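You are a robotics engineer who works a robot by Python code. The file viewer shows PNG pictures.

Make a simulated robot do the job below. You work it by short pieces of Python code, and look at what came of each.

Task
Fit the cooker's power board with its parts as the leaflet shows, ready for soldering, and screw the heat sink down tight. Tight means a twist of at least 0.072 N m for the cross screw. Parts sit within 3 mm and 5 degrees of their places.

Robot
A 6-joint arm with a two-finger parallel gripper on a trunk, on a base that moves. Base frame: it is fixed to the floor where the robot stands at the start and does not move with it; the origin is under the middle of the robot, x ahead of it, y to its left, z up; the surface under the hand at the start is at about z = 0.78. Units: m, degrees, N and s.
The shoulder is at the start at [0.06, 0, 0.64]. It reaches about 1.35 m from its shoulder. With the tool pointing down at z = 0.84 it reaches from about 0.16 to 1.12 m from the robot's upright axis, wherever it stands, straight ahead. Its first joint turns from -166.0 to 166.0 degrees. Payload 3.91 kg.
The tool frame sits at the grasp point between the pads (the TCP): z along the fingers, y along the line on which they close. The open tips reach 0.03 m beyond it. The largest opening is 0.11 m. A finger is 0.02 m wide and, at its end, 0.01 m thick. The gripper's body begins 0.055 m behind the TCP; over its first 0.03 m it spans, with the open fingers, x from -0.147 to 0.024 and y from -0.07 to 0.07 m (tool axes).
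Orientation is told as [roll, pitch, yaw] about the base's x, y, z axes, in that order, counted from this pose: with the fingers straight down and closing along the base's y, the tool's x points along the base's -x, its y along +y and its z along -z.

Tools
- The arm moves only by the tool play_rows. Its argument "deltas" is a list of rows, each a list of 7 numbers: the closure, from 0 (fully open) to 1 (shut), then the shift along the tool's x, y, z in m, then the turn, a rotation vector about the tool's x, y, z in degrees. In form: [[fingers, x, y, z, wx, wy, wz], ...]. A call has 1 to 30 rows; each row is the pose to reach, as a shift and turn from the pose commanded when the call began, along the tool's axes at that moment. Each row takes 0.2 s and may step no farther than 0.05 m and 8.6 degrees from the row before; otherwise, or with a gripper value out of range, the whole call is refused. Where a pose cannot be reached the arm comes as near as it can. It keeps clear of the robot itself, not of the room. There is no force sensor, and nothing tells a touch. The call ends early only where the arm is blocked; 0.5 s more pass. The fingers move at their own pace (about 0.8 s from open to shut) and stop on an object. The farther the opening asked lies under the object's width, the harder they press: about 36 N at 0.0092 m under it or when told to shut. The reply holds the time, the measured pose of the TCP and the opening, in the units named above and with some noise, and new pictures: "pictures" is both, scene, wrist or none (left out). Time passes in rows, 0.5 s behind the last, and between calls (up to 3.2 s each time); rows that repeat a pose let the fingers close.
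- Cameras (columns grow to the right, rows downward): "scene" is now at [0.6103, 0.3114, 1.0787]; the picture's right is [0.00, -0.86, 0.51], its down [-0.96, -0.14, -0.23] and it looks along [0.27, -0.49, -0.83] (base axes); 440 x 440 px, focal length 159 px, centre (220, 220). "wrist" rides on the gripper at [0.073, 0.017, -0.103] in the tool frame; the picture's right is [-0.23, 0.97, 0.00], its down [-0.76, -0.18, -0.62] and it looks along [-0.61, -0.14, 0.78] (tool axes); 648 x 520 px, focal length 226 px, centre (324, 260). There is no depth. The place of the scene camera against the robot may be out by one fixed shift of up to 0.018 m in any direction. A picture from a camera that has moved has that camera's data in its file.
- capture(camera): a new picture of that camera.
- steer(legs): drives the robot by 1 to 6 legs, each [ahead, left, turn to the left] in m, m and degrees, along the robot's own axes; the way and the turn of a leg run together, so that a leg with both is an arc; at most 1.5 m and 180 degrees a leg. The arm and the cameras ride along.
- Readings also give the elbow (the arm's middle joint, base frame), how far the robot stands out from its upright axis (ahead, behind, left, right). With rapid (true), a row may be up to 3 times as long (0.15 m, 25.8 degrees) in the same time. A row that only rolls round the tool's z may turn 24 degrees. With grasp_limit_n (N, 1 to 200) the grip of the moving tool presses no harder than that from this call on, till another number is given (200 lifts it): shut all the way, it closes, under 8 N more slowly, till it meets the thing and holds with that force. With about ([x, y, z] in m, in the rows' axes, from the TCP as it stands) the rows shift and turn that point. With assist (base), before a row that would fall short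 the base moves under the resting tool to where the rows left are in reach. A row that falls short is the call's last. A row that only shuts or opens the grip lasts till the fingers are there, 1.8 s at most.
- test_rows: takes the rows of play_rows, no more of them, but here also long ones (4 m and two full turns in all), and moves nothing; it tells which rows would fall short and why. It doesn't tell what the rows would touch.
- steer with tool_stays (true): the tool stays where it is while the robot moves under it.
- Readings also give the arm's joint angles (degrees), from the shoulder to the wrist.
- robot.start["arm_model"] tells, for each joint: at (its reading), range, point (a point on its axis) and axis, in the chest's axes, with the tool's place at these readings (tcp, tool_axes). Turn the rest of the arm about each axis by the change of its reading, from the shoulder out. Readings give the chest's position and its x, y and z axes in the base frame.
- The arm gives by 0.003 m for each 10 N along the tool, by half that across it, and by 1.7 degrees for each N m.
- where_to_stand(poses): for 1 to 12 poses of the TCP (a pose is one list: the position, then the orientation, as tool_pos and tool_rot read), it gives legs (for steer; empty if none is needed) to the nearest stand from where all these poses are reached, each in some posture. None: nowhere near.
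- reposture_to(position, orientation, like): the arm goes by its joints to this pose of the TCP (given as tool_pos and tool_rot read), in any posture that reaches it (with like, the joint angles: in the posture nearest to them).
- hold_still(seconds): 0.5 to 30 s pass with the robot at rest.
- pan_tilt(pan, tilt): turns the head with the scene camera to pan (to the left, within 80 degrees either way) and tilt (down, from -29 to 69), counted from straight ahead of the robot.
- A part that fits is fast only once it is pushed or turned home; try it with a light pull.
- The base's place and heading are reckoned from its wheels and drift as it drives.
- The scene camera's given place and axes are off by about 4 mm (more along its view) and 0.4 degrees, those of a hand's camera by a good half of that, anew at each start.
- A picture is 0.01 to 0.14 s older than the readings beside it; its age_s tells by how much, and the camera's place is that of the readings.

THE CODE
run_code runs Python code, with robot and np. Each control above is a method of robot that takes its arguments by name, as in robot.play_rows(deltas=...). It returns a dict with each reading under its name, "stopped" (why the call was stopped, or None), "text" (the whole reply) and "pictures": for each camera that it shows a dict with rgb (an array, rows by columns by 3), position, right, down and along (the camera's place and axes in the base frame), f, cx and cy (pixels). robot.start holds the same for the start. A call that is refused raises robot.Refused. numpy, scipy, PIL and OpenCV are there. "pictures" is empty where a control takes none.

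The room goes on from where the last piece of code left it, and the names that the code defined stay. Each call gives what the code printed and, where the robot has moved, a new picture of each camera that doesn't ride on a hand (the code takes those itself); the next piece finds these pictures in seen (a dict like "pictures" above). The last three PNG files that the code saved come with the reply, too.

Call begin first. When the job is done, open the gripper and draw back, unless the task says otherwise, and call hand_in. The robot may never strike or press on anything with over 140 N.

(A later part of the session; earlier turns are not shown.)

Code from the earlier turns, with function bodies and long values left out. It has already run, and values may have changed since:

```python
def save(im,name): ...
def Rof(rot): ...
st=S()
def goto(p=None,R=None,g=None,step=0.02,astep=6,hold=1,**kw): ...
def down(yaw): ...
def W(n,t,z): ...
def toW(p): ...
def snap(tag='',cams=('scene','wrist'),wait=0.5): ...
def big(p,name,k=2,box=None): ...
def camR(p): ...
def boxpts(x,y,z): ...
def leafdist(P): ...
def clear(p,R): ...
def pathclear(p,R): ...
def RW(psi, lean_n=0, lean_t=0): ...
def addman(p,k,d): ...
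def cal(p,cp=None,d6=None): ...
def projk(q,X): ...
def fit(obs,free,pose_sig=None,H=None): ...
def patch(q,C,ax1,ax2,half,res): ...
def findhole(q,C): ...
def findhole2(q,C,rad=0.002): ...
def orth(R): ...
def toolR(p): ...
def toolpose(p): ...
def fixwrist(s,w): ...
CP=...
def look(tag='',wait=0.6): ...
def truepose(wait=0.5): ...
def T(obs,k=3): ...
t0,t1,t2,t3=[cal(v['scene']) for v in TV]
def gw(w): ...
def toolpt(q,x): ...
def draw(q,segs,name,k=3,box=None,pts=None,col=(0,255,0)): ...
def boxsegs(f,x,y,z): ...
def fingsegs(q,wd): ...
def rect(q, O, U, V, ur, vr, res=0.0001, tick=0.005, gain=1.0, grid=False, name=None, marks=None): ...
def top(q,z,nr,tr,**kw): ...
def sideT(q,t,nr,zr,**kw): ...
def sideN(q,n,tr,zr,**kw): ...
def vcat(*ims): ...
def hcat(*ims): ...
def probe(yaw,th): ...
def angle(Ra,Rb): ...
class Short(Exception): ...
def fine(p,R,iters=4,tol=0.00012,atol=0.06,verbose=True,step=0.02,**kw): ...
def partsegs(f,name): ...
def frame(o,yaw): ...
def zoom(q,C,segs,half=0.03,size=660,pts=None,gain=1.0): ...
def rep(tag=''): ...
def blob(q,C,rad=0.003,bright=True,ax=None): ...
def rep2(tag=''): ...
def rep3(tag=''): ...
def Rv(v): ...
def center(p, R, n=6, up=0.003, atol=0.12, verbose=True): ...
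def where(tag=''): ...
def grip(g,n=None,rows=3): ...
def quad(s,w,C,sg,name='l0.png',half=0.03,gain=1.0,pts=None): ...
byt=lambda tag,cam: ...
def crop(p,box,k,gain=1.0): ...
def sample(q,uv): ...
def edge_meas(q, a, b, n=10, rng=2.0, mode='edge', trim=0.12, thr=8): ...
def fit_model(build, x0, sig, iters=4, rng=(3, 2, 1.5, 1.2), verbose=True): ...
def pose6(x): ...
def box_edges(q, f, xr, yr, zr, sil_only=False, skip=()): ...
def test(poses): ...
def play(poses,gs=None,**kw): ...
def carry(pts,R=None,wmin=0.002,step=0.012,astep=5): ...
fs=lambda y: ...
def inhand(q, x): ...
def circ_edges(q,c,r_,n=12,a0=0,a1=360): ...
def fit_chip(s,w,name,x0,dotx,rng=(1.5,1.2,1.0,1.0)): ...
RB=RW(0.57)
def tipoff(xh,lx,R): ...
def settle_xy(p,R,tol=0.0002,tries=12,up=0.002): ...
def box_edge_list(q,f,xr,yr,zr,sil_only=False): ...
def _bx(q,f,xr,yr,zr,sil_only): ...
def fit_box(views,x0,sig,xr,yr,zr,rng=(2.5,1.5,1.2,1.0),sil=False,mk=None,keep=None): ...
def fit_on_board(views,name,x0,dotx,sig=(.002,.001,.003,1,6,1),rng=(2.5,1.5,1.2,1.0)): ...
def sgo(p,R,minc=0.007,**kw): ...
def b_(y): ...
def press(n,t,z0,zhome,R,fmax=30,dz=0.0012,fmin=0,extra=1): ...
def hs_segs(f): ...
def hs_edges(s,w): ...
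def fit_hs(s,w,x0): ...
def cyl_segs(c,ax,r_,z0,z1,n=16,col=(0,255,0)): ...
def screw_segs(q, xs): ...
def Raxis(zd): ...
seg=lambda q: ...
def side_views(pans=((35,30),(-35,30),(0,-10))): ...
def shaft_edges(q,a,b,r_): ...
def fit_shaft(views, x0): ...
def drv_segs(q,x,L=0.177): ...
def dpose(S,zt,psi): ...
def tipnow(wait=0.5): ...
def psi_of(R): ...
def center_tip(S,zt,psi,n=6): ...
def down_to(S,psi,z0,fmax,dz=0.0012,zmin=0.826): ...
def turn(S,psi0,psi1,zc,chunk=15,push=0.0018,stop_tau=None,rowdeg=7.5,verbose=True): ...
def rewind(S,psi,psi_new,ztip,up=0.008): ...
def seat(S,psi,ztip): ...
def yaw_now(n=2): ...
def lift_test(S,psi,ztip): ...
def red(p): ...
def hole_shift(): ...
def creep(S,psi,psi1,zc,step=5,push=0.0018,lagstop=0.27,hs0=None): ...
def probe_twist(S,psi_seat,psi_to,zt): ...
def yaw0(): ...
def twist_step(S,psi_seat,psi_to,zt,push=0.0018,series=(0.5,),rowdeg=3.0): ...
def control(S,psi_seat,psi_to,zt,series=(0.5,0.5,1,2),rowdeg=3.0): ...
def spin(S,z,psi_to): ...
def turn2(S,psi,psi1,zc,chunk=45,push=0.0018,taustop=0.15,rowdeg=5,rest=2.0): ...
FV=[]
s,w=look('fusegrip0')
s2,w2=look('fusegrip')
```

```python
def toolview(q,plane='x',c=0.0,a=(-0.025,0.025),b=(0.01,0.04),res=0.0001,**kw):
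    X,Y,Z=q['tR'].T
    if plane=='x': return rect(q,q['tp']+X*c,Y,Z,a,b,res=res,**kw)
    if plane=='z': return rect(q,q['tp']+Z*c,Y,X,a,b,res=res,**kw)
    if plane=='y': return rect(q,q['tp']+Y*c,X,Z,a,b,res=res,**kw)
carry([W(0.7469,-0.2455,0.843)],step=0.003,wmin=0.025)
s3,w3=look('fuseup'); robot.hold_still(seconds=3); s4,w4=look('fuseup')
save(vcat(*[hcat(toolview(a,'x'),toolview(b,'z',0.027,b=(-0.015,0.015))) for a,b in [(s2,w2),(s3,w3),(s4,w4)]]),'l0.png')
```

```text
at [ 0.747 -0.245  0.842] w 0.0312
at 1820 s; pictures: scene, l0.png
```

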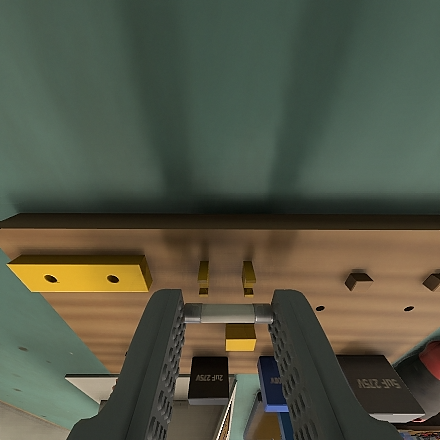

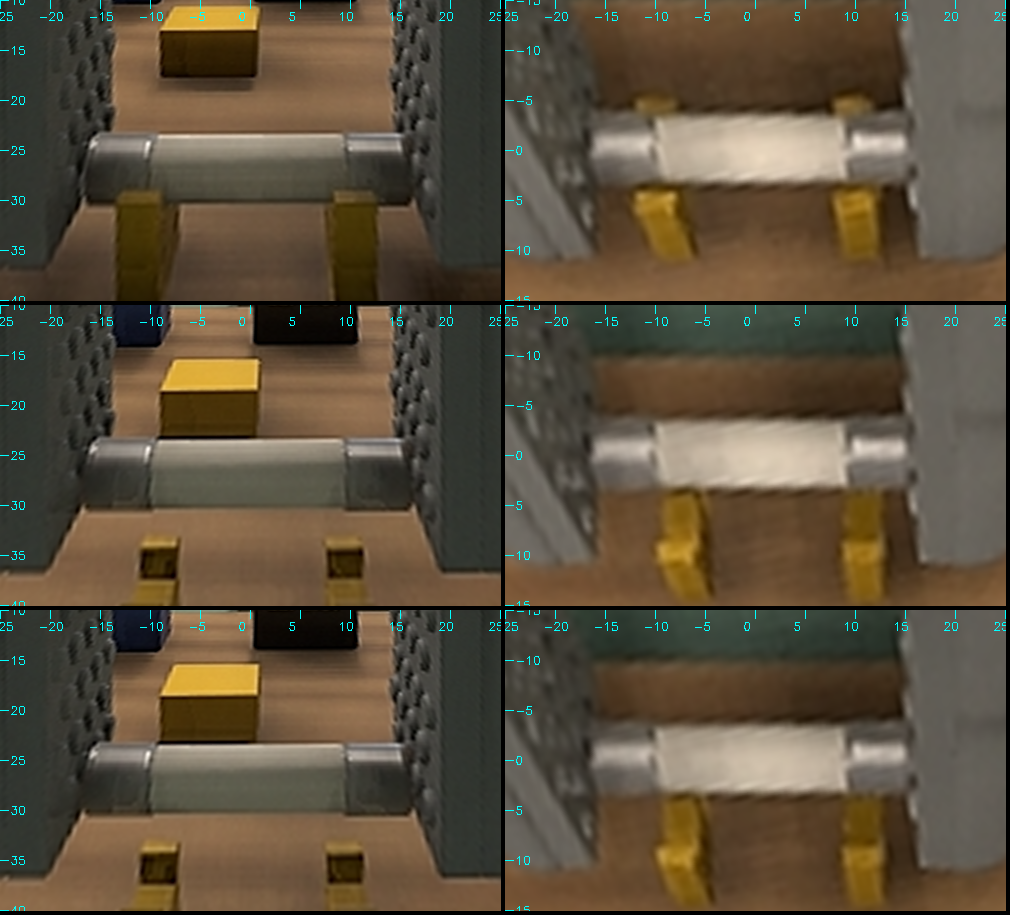

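```python
carry([W(0.7469,-0.2455,0.872),(W(0.64,-0.2455,0.875),RW(-45)),(W(0.585,-0.2,0.875),RB),W(0.585,0.198,0.875),W(0.618,0.198,0.875)],wmin=0.025,step=0.012,astep=4)
center(W(0.618,0.198,0.869),RB,n=4,atol=0.25)
s,w=look('fusehover')
save(vcat(hcat(toolview(s,'x'),toolview(w,'z',0.027,b=(-0.015,0.015))),hcat(top(s,0.832,(0.603,0.633),(0.173,0.223)),top(w,0.832,(0.603,0.633),(0.173,0.223))),hcat(sideN(s,0.618,(0.173,0.223),(0.815,0.85)),sideN(w,0.618,(0.173,0.223),(0.815,0.85)))),'l0.png')
```

```text
at [ 0.746 -0.245  0.872] w 0.0312
 at [ 0.64  -0.246  0.875] w 0.0312
 at [ 0.585 -0.2    0.874] w 0.0312
 at [0.584 0.199 0.872] w 0.0312
 at [0.618 0.198 0.874] w 0.0312
  bias [-0.67  1.14 -1.79] [-0.31 -0.02 -0.03] sd [0.28 0.23 0.06] [0.13 0.18 0.02]
  final [ 0.45 -0.31 -0.58] [-0.12  0.02  0.05] tries 1
at 1844 s; pictures: scene, l0.png
```

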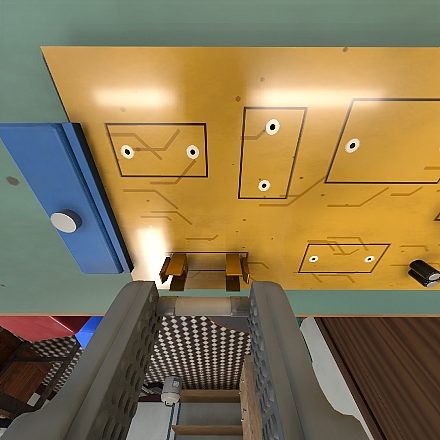

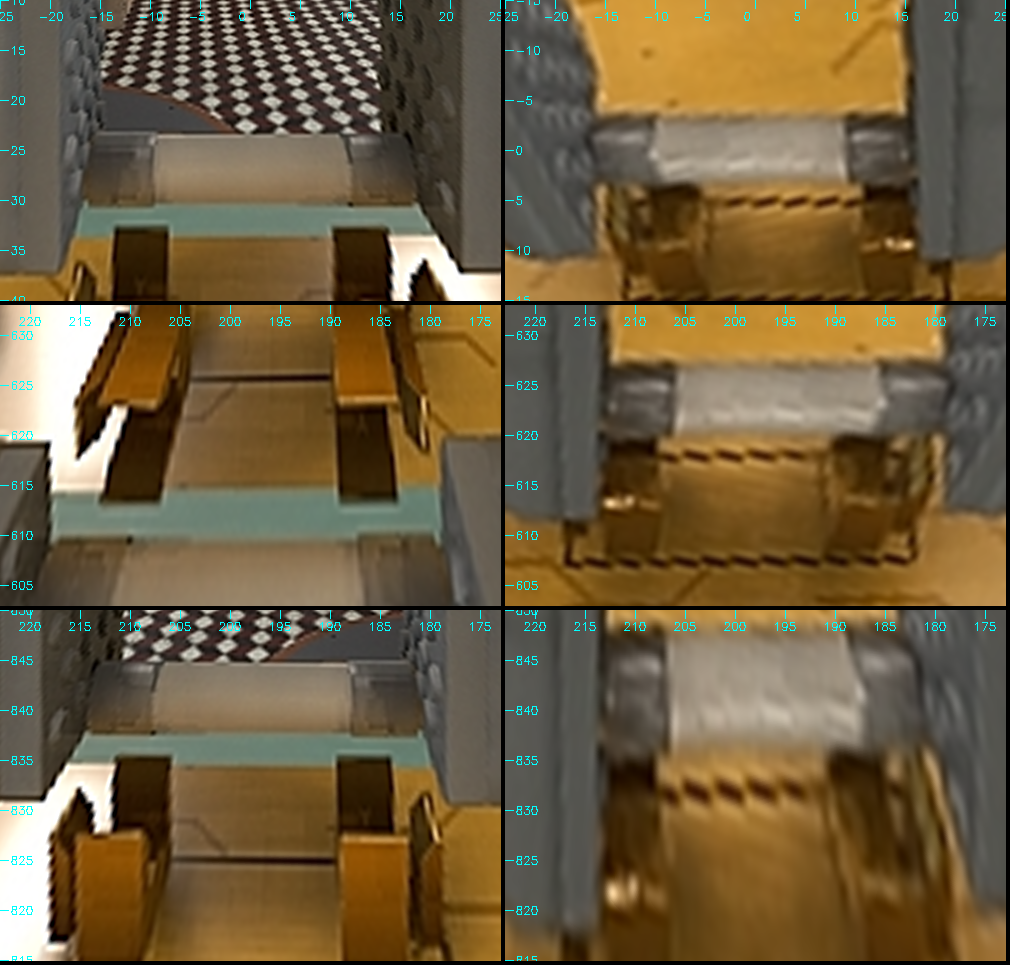

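```python
settle_xy(W(0.6177,0.198,0.865),RB,tol=0.0003)
for z in (0.8635,0.862,0.8608):
    play([(W(0.6177,0.198,z),RB)]*2,tol=(0.03,3)); where()
s,w=look('fusein')
save(vcat(hcat(toolview(s,'x'),toolview(w,'z',0.027,b=(-0.015,0.015))),hcat(top(s,0.832,(0.603,0.633),(0.173,0.223)),top(w,0.832,(0.603,0.633),(0.173,0.223))),hcat(sideN(s,0.618,(0.173,0.223),(0.815,0.85)),sideN(w,0.618,(0.173,0.223),(0.815,0.85)))),'l0.png')
```

```text
[-0.1  -0.33 -0.58]   [ 0.19  0.2  -0.08]
 true [0.6179 0.1978 0.8634] err [ 0.25 -0.24 -0.08] rot [-0.12  0.01  0.05] w 0.0312
 true [0.618  0.1983 0.862 ] err [0.32 0.26 0.01] rot [-0.12  0.01  0.05] w 0.0312
 true [0.618  0.1977 0.8605] err [ 0.34 -0.27 -0.28] rot [-0.12  0.02  0.05] w 0.0312
at 1851 s; pictures: scene, l0.png
```

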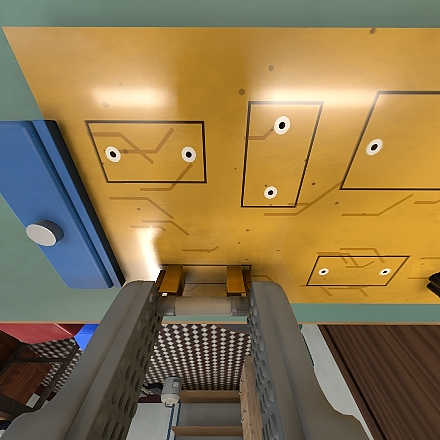

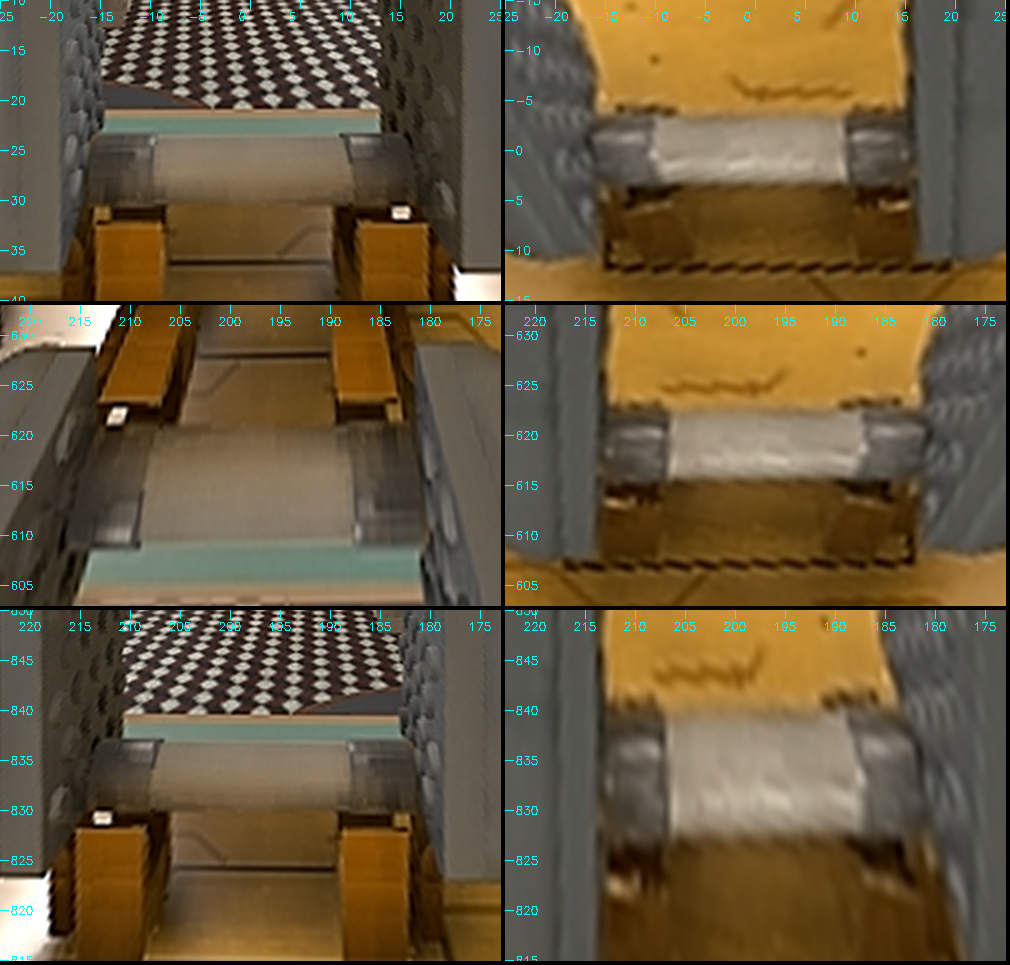

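```python
play([(st.p,st.R)]*3,[gw(0.0355)]*3)
s,w=look('fuserel'); print(s['width'])
goto(W(0.6177,0.198,0.872),RB,step=0.006)
s2,w2=look('fuserel')
def fv(s,w,zz=0.828): return vcat(hcat(top(s,zz,(0.603,0.633),(0.173,0.223)),top(w,zz,(0.603,0.633),(0.173,0.223))),hcat(sideN(s,0.618,(0.173,0.223),(0.815,0.845)),sideN(w,0.618,(0.173,0.223),(0.815,0.845))))
save(vcat(fv(s,w),fv(s2,w2)),'l0.png')
```

```text
0.0354
at 1854 s; pictures: scene, l0.png
```

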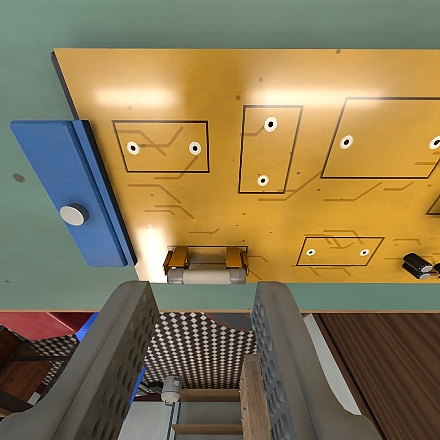

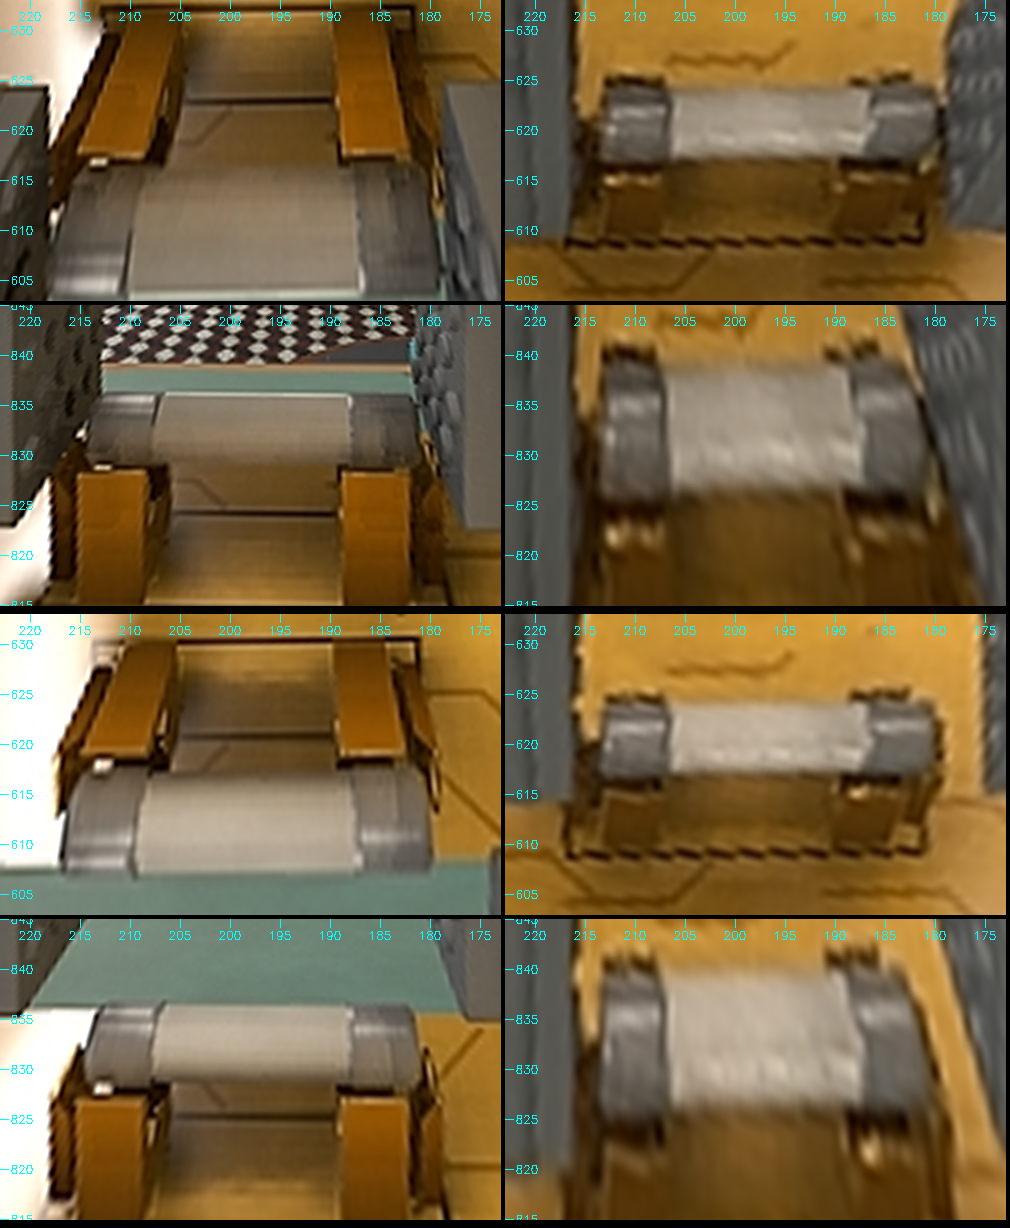

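```python
goto(W(0.618,0.198,0.878),RB)
goto(W(0.618,0.1822,0.878),RB,g=gw(0.022),hold=3)
settle_xy(W(0.618,0.1822,0.870),RB,tol=0.0004)
s,w=look('fusepress0'); print(s['width'])
save(fv(s,w,0.832),'l1.png')
tp=press(0.618,0.1822,0.867,0.8595,RB,fmax=16,dz=0.0012,fmin=10)
s,w=look('fusepress1')
save(fv(s,w,0.828),'l0.png')
```

```text
[ 0.08  0.61 -0.19]   [-0.56 -0.02 -0.29]   [-0.46 -0.06 -0.19]   [-0.27 -0.12 -0.09]
0.0216
cmd 0.8658 true [0.618  0.1821 0.8657] F -0
cmd 0.8646 true [0.618  0.1824 0.865 ] F 1
cmd 0.8634 true [0.6181 0.1823 0.8646] F 4
cmd 0.8622 true [0.6181 0.1825 0.8639] F 6
cmd 0.8610 true [0.6182 0.1824 0.8622] F 4
cmd 0.8598 true [0.6177 0.1822 0.8616] F 6
cmd 0.8586 true [0.6177 0.1821 0.861 ] F 8
cmd 0.8574 true [0.6178 0.1823 0.8609] F 12
cmd 0.8562 true [0.6177 0.1822 0.8608] F 15
cmd 0.8550 true [0.6178 0.1821 0.8607] F 19
at 1874 s; pictures: scene, l1.png, l0.png
```

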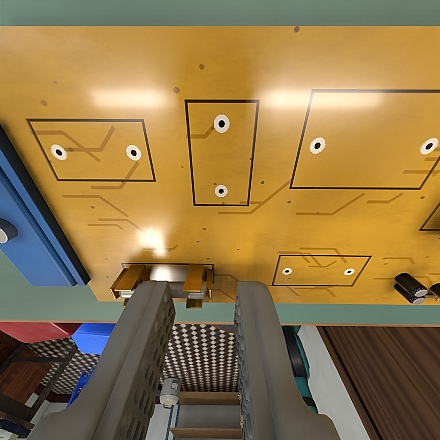

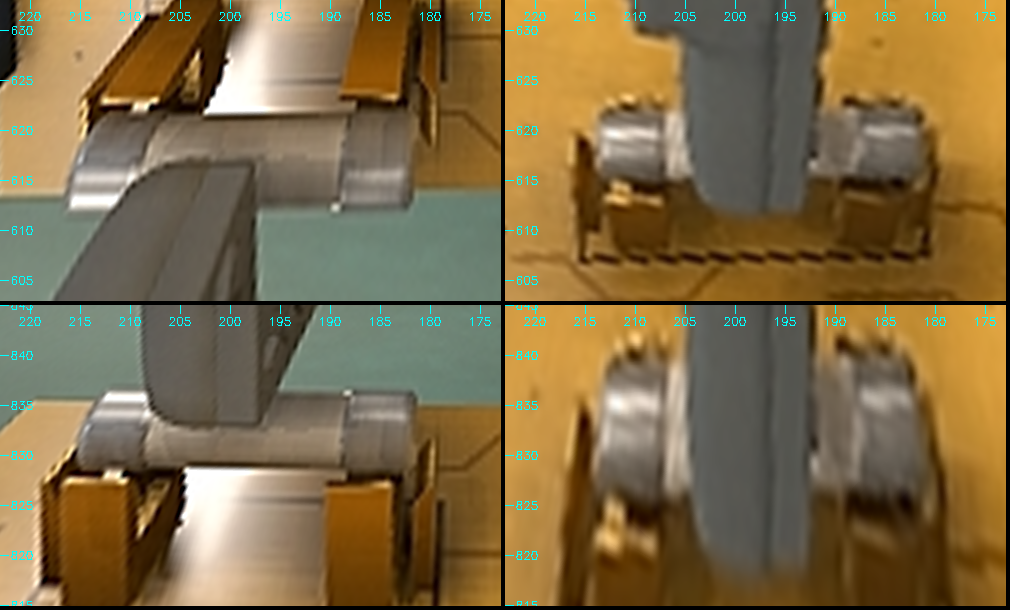

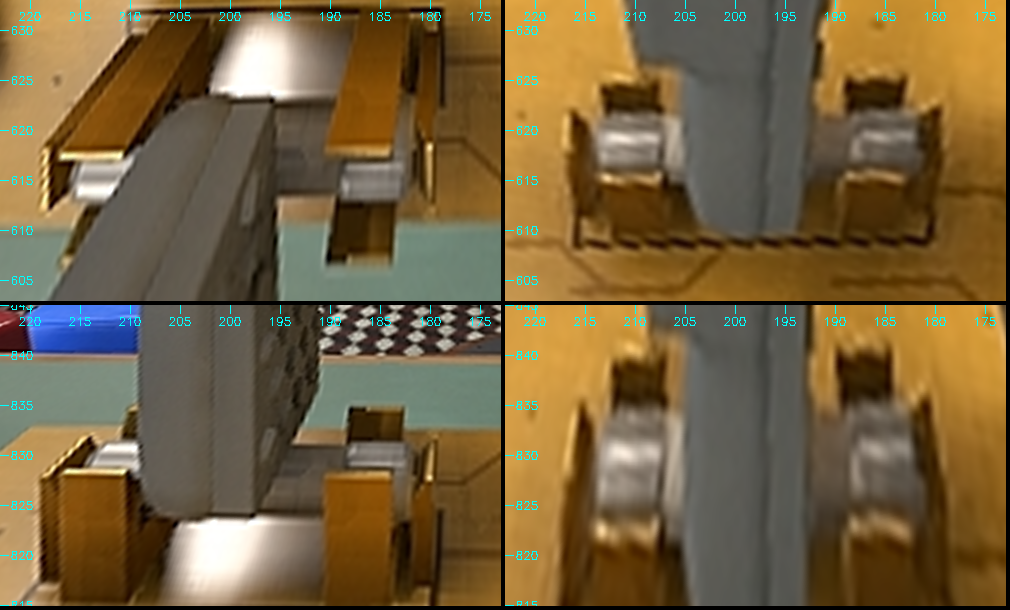

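```python
play([(W(0.618,0.1822,0.861),RB),(W(0.618,0.1822,0.868),RB),(W(0.618,0.1822,0.878),RB)],tol=(0.03,3))
goto(W(0.575,0.204,0.872),RB,g=gw(0.06))
s,w=look('fusedone')
save(fv(s,w,0.828),'l0.png')
```

```text
at 1877 s; pictures: scene, l0.png
```

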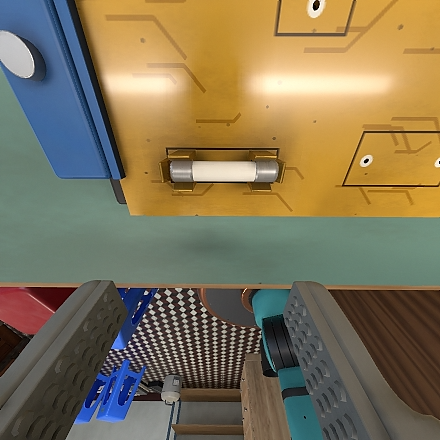

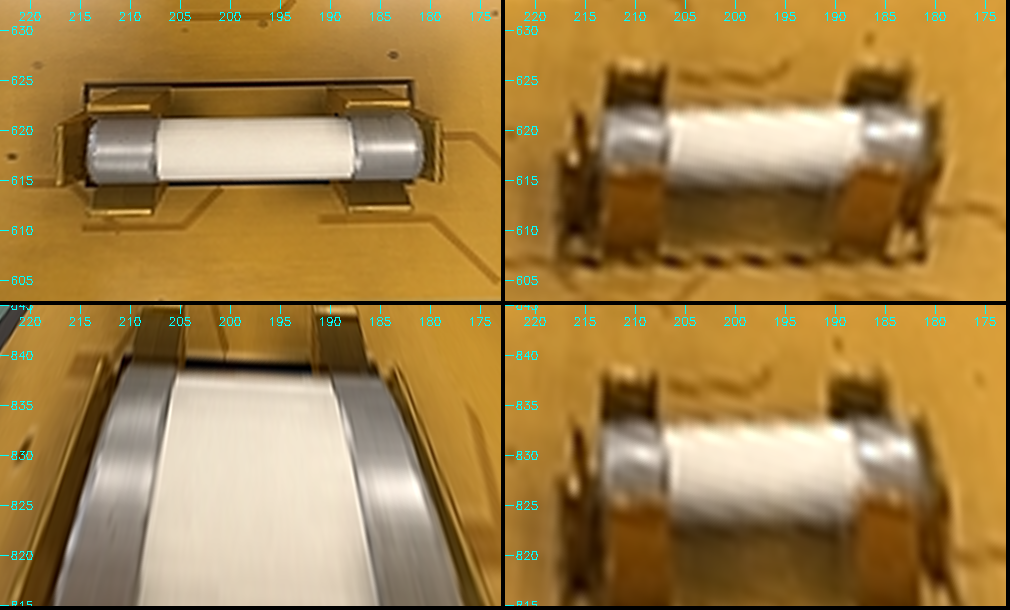

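```python
sgo(W(0.585,0.2,0.91),RW(0))
sgo(W(0.60,-0.17,0.91),RW(0),step=0.03,g=gw(0.06))
CV=[]
for p_,R_ in [(W(0.70,-0.165,0.875),RW(0)),(W(0.757,-0.16,0.875),RW(0)),(W(0.815,-0.17,0.875),RW(0))]:
    print(pathclear(p_,R_)); sgo(p_,R_); CV.append(look('choke'))
save(hcat(*[crop(v[0],(0,0,440,440),1.5) for v in CV]),'l0.png')
for lt in (-20,-25,-30):
    print(lt,clear(W(0.811,-0.144,0.812)-RW(90,0,lt)[:,2]*0.02,RW(90,0,lt)),clear(W(0.811,-0.144,0.85)-RW(90,0,lt)[:,2]*0.02,RW(90,0,lt)))
```

```text
[0.0611 0.845 ]
[0.0336 0.845 ]
[0.0353 0.845 ]
-20 (np.float64(0.006666541521173477), np.float64(0.7991828723588843)) (np.float64(0.006666541521173491), np.float64(0.8371828723588842))
-25 (np.float64(0.018868445334668693), np.float64(0.7987107395122265)) (np.float64(0.018868445334668693), np.float64(0.8367107395122264))
-30 (np.float64(0.031505154776142894), np.float64(0.7983397459621556)) (np.float64(0.031505154776142894), np.float64(0.8363397459621555))
at 1887 s; pictures: scene, l0.png
```

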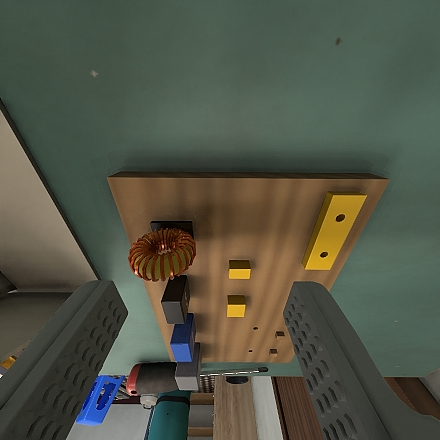

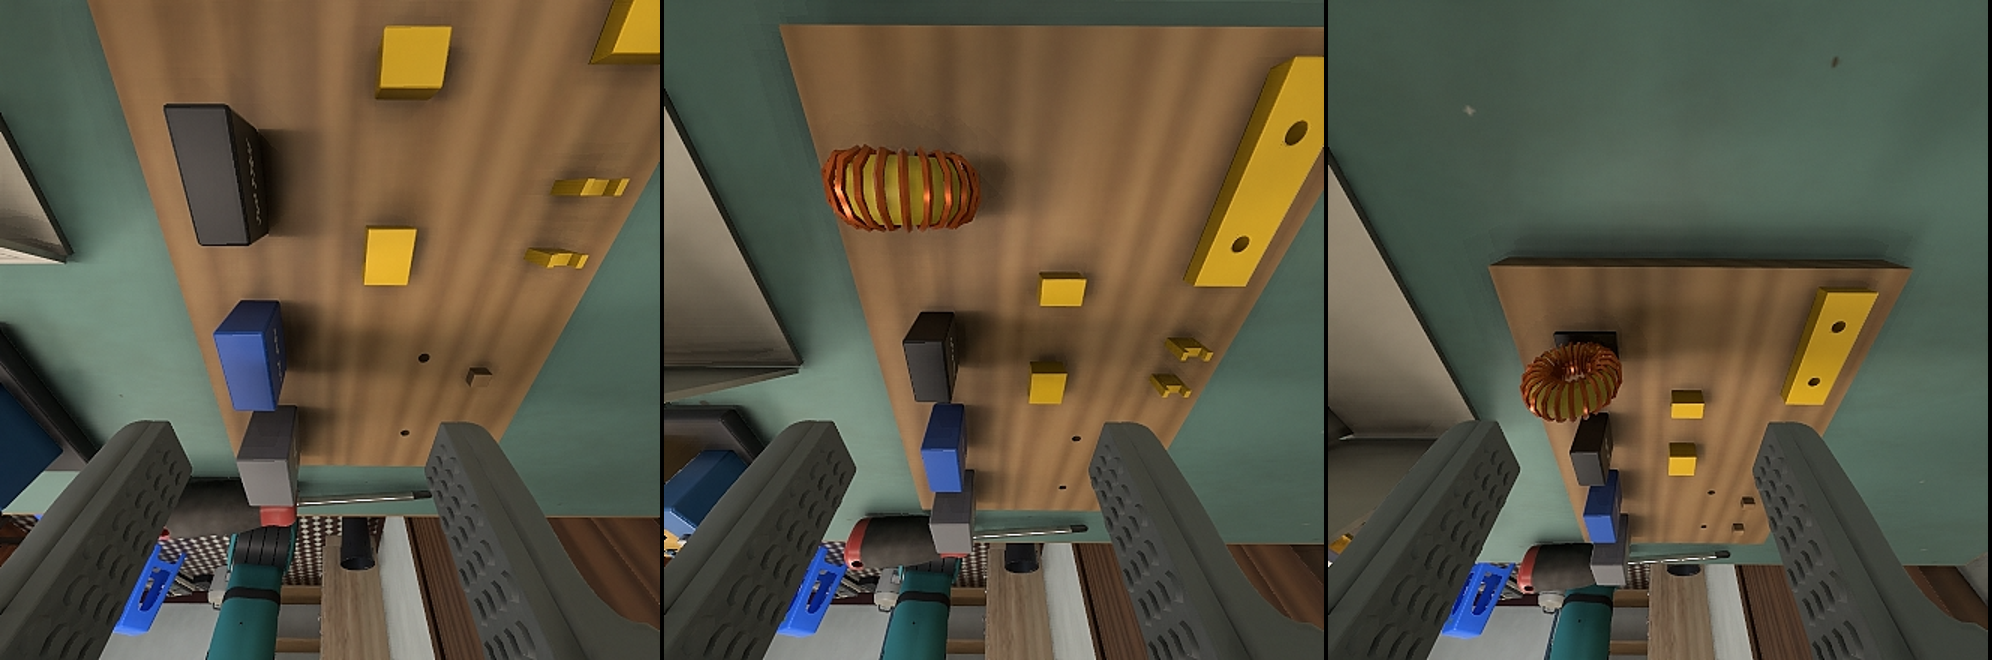

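```python
RC=RW(90,0,-25)
for p_,R_ in [(W(0.84,-0.175,0.862),RW(0,-15)),(W(0.80,-0.2,0.885),RW(0)),(W(0.80,-0.2,0.885),RC),(W(0.811,-0.185,0.862),RC)]:
    print(pathclear(p_,R_)); sgo(p_,R_); CV.append(look('choke'))
save(hcat(*[crop(v[0],(0,0,440,440),1.5) for v in (CV[3],CV[5],CV[6])]),'l0.png')
save(hcat(*[crop(v[1],(124,0,524,400),1.5) for v in (CV[3],CV[5],CV[6])]),'l1.png')
```

```text
[0.0437 0.8304]
[0.0553 0.8384]
[0.0477 0.85  ]
[0.0514 0.8306]
at 1896 s; pictures: scene, l0.png, l1.png
```

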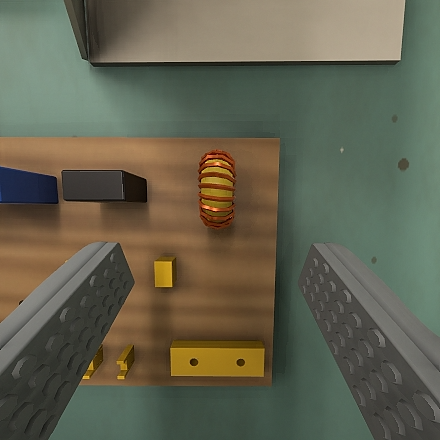

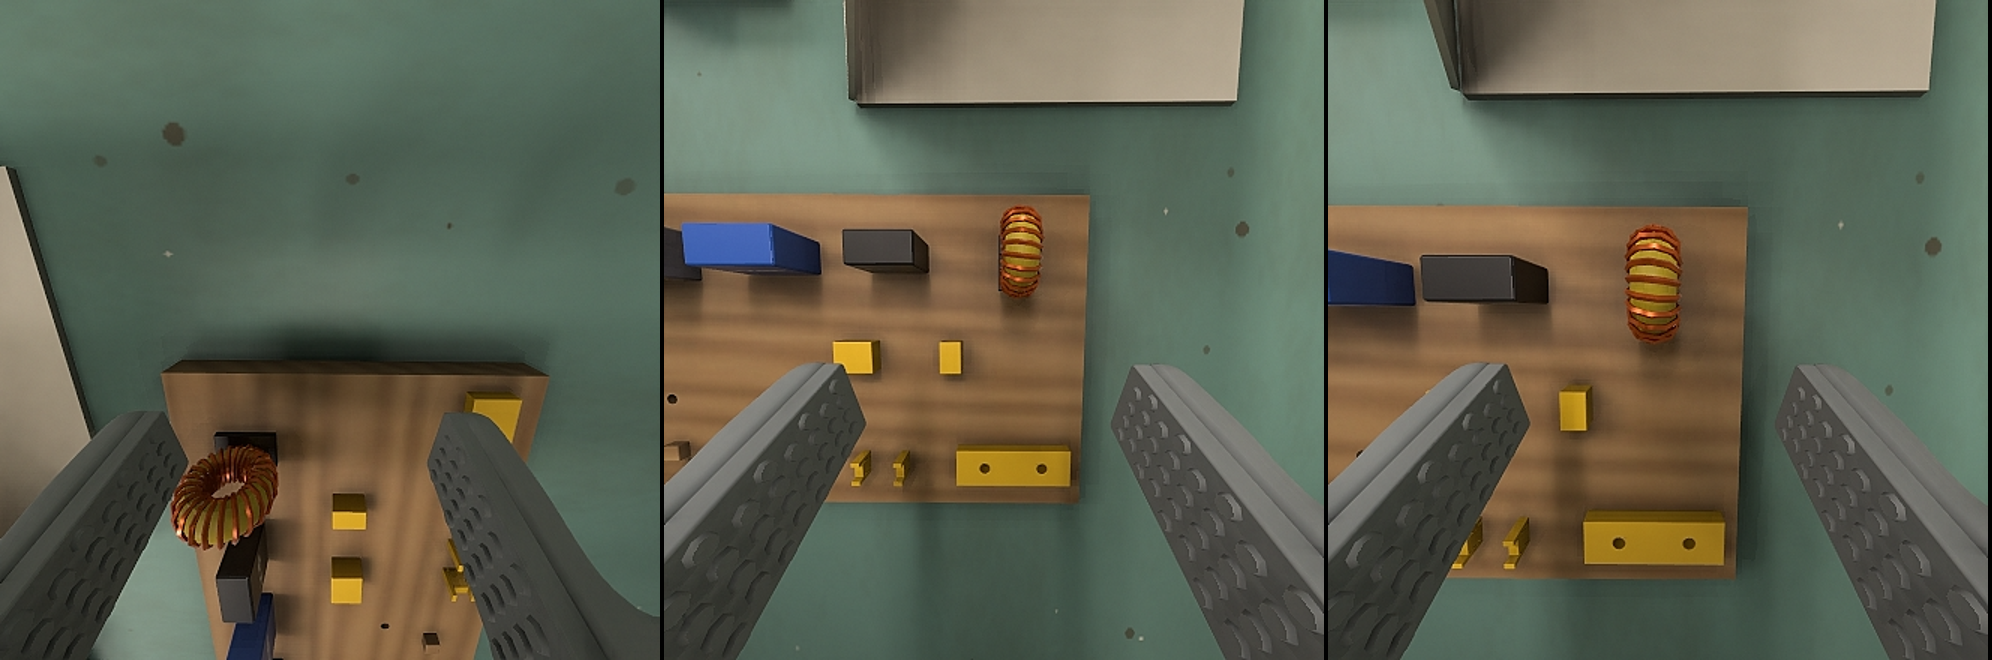

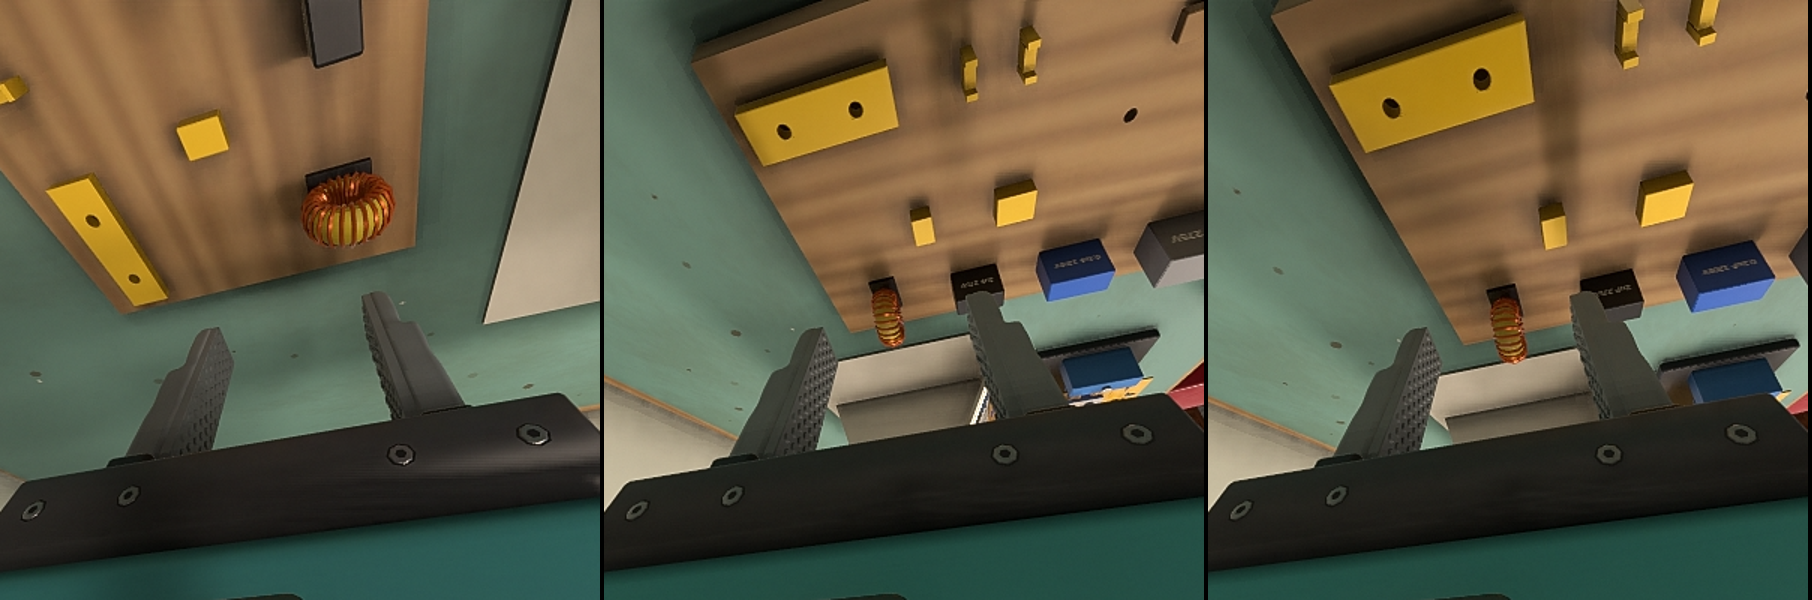

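```python
for s,w in CV:
    R_=Rof(s['tool_rot'])
    print(s['pt'],toW(s['tool_pos']).round(4),'cam in tool',((s['position']-s['tool_pos'])@R_).round(4),(s['along']@R_).round(3),'tR err',angle(s['tR'],R_) if 'tR' in s else None, np.round(s['q'],1))
print(st.last['text'])
```

```text
[0.0, 30.0] [ 0.7008 -0.166   0.875 ] cam in tool [-0.0544 -0.0051 -0.0058] [0.5   0.003 0.866] tR err 0.0754014000584568 [ -6.2   7.7   0.  101.7   0.1  70.5 -13. ]
[0.0, 30.0] [ 0.759  -0.1614  0.8741] cam in tool [-0.0528 -0.0049 -0.0065] [0.5   0.003 0.866] tR err 0.0735458291734713 [ -7.6  12.8   0.   95.2   0.1  71.9 -11.6]
[0.0, 30.0] [ 0.816 -0.17   0.875] cam in tool [-0.0544 -0.0058 -0.0055] [0.5   0.003 0.866] tR err 0.07863776420934675 [ -7.8  18.4   0.   87.5   0.1  74.  -11.4]
[0.0, 30.0] [ 0.8412 -0.1754  0.8618] cam in tool [-0.0506 -0.0057 -0.0063] [0.499 0.003 0.867] tR err 0.0694976600396811 [ -6.9  16.3   0.   92.4   3.9  56.6 -14. ]
[0.0, 30.0] [ 0.8018 -0.2     0.8836] cam in tool [-0.0537 -0.0061 -0.0071] [0.5   0.001 0.866] tR err 0.06393233610336087 [ -5.3  17.3   0.   87.9   0.2  74.5 -14. ]
[0.0, 30.0] [ 0.8014 -0.1997  0.8834] cam in tool [-0.0409 -0.0008 -0.0113] [0.499 0.002 0.867] tR err 0.06610012762439284 [   0.8   20.1    0.    85.9   23.8   83.4 -114.7]
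[0.0, 30.0] [ 0.811  -0.185   0.8613] cam in tool [-0.0408 -0.0022 -0.0099] [0.499 0.002 0.867] tR err 0.05252143522544876 [  -0.5   21.1    0.    86.9   24.1   81.  -114.3]
t: 1896.2
tool_pos: [0.827, 0.0891, 0.8613]
tool_rot: [0.0, -25.2, 109.0]
width: 0.0602
joint angles: [-0.5, 21.1, 0.0, 86.9, 24.1, 81.0, -114.3]
elbow: [0.3166, 0.001, 1.1761]
robot x, y, heading: [0.0014, 0.0017, -0.0]
stands out: [0.91, 0.305, 0.305, 0.305]
chest position: [0.0632, 0.0001, 0.6395]
chest axes: [[1.0, 0.0, -0.0047], [0.0, 1.0, -0.0001], [0.0047, 0.0001, 1.0]]
head pan, tilt: [0.0, 30.0]
at 1896 s; pictures: none, as the robot has not moved
```

```python
print(CP.round(4))
ims=[]
for s,w in (CV[2],CV[3],CV[6]):
    hw=s['width']/2
    ims.append(hcat(toolview(s,'x',-0.01,a=(-0.045,-0.02),b=(0.015,0.04)),toolview(s,'x',-0.01,a=(0.02,0.045),b=(0.015,0.04)),top(s,0.80,(0.78,0.84),(-0.26,-0.23),res=0.00024),top(w,0.80,(0.78,0.84),(-0.26,-0.23),res=0.00024)))
save(vcat(*ims),'l0.png')
for s,w in CV[1:]:
    print([toW(blob(q,W(n_,-0.245,0.80),0.0036,bright=False)).round(4)[:2] for q in (s,) for n_ in (0.798,0.822)])
```

```text
[ 0.0041 -0.0053 -0.0127 -0.0007 -0.002   0.0031  0.0018 -0.0025 -0.0043  0.0023  0.002   0.0022  0.0014  0.0024  0.0025  0.      0.      0.      0.    ]
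[array([ 0.7978, -0.245 ]), array([ 0.8256, -0.2451])]
[array([ 0.7979, -0.2449]), array([ 0.8257, -0.245 ])]
[array([ 0.7991, -0.2489]), array([ 0.8253, -0.2487])]
[array([ 0.7979, -0.245 ]), array([ 0.8256, -0.245 ])]
[array([ 0.7978, -0.245 ]), array([ 0.8256, -0.2451])]
[array([ 0.7978, -0.245 ]), array([ 0.8256, -0.245 ])]
at 1896 s; pictures: l0.png
```

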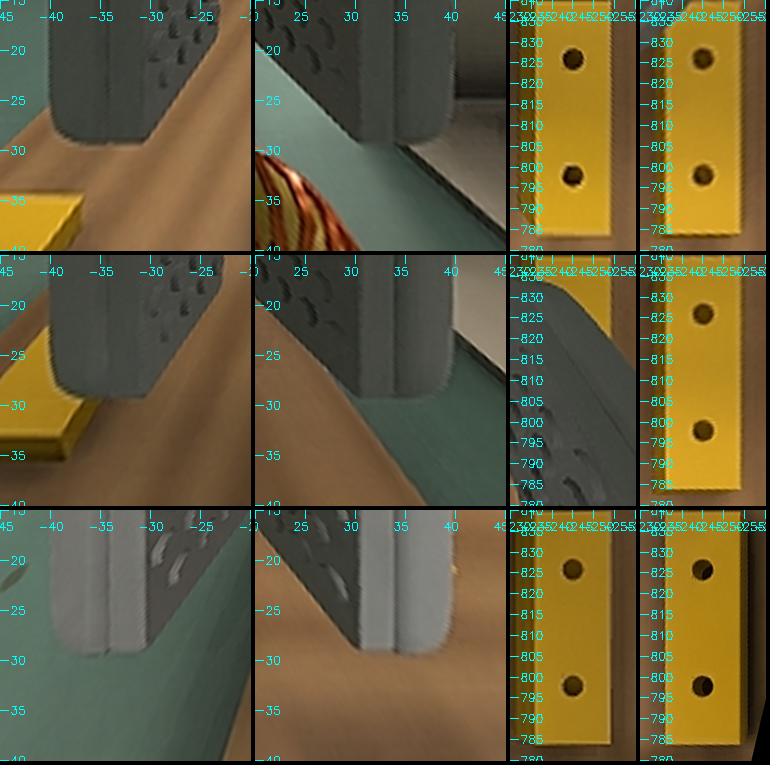

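```python
nr=(0.795,0.828); tr=(-0.166,-0.122)
row1=hcat(top(CV[1][0],0.8125,nr,tr),top(CV[6][0],0.8125,nr,tr),top(CV[5][0],0.8125,nr,tr))
row2=hcat(sideN(CV[3][0],0.8115,tr,(0.785,0.835)),sideN(CV[2][0],0.8115,tr,(0.785,0.835)),sideN(CV[3][1],0.8115,tr,(0.785,0.835)))
row3=hcat(top(CV[3][0],0.794,nr,tr,gain=1.8),top(CV[2][0],0.794,nr,tr,gain=1.8),top(CV[3][1],0.794,nr,tr,gain=1.8))
save(vcat(row1,row2,row3),'l0.png')
print([toW(v[0]['position']).round(4) for v in CV])
```

```text
[array([ 0.7552, -0.171 ,  0.8808]), array([ 0.8119, -0.1661,  0.8806]), array([ 0.8705, -0.1756,  0.8805]), array([ 0.8886, -0.181 ,  0.8809]), array([ 0.8555, -0.206 ,  0.8909]), array([ 0.8022, -0.1675,  0.911 ]), array([ 0.8132, -0.1523,  0.8876])]
at 1896 s; pictures: l0.png
```

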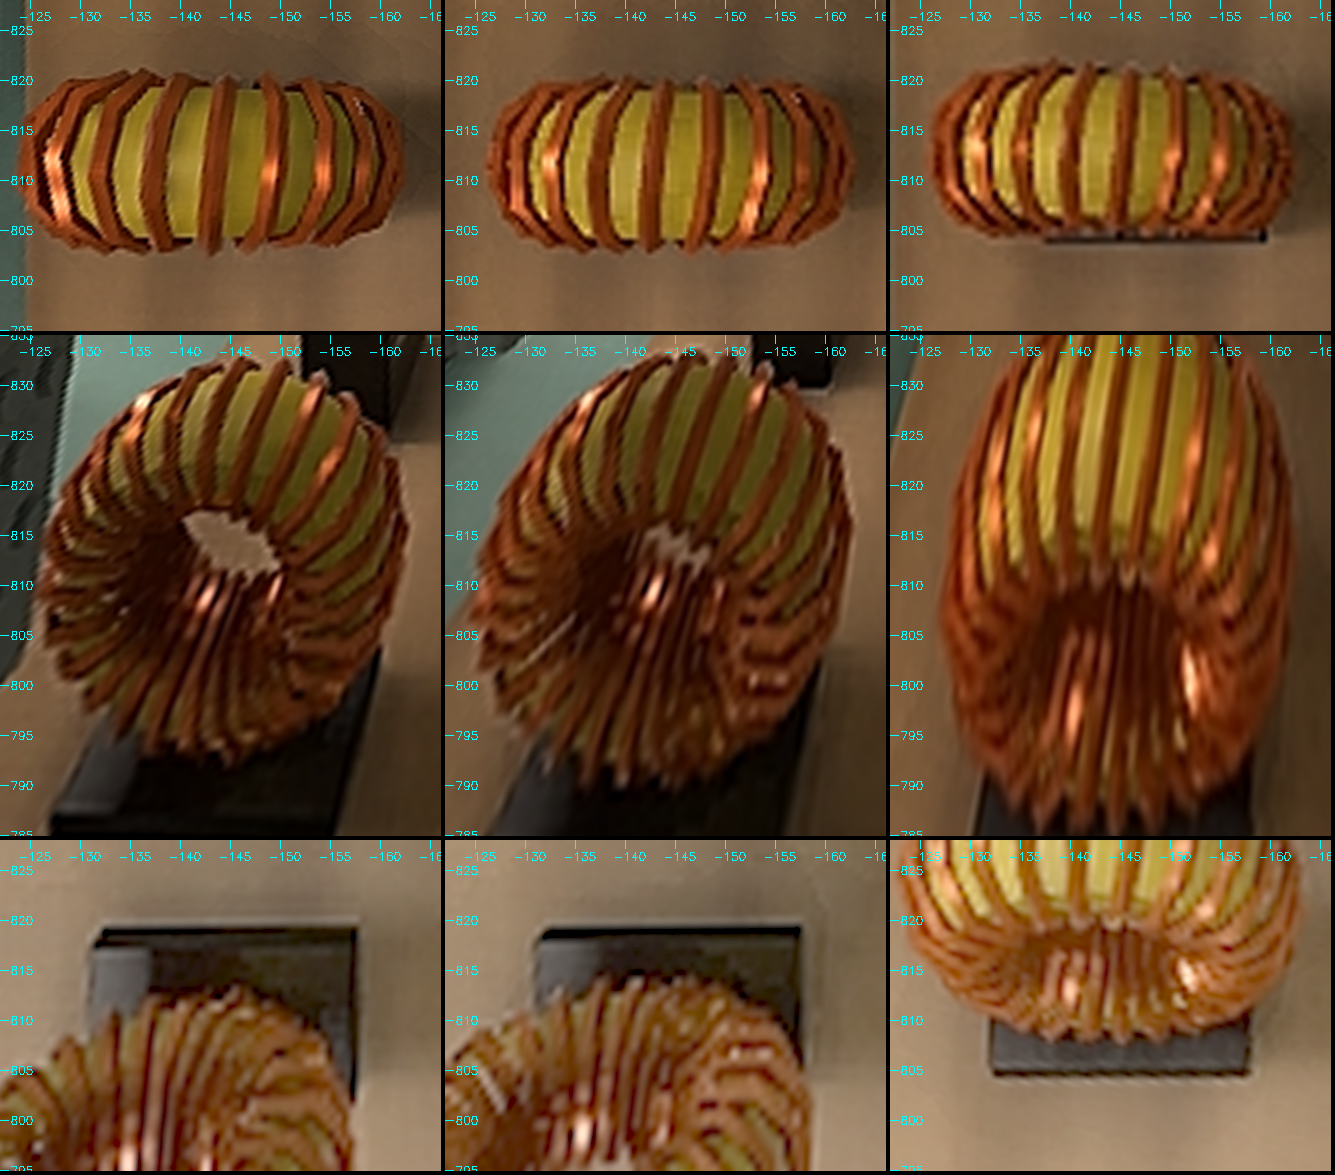

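```python
Cc=W(0.8117,-0.1448,0.813); ax=RC[:,2]; pg=Cc-0.022*ax
print(toW(pg),clear(pg,RC))
goto(g=gw(0.029))
center(pg-ax*0.04,RC,n=4,atol=0.2)
sgo(pg,RC,step=0.006)
where()
s0,w0=look('chokegrip0')
grip(1.0,20,rows=7)
where()
s1,w1=look('chokegrip')
save(hcat(zoom(s0,Cc,[],0.025),zoom(s1,Cc,[],0.025)),'l0.png')
save(hcat(zoom(w0,Cc,[],0.03),zoom(w1,Cc,[],0.03)),'l1.png')
```

```text
[ 0.8117 -0.1541  0.8329] (np.float64(0.020513681858150057), np.float64(0.8015233550862997))
  bias [ 0.5  -0.41 -1.07] [0.34 0.06 0.07] sd [0.28 0.29 0.22] [0.02 0.11 0.02]
  final [-0.3   0.26  0.43] [-0.12 -0.08  0.13] tries 2
 true [ 0.8117 -0.1545  0.8327] err [-0.01 -0.46 -0.21] rot [-0.12 -0.08  0.14] w 0.0291
width 0.0147 None
 true [ 0.8116 -0.1548  0.8333] err [-0.09 -0.76  0.37] rot [-0.1   0.01  0.13] w 0.0147
at 1915 s; pictures: scene, l0.png, l1.png
```

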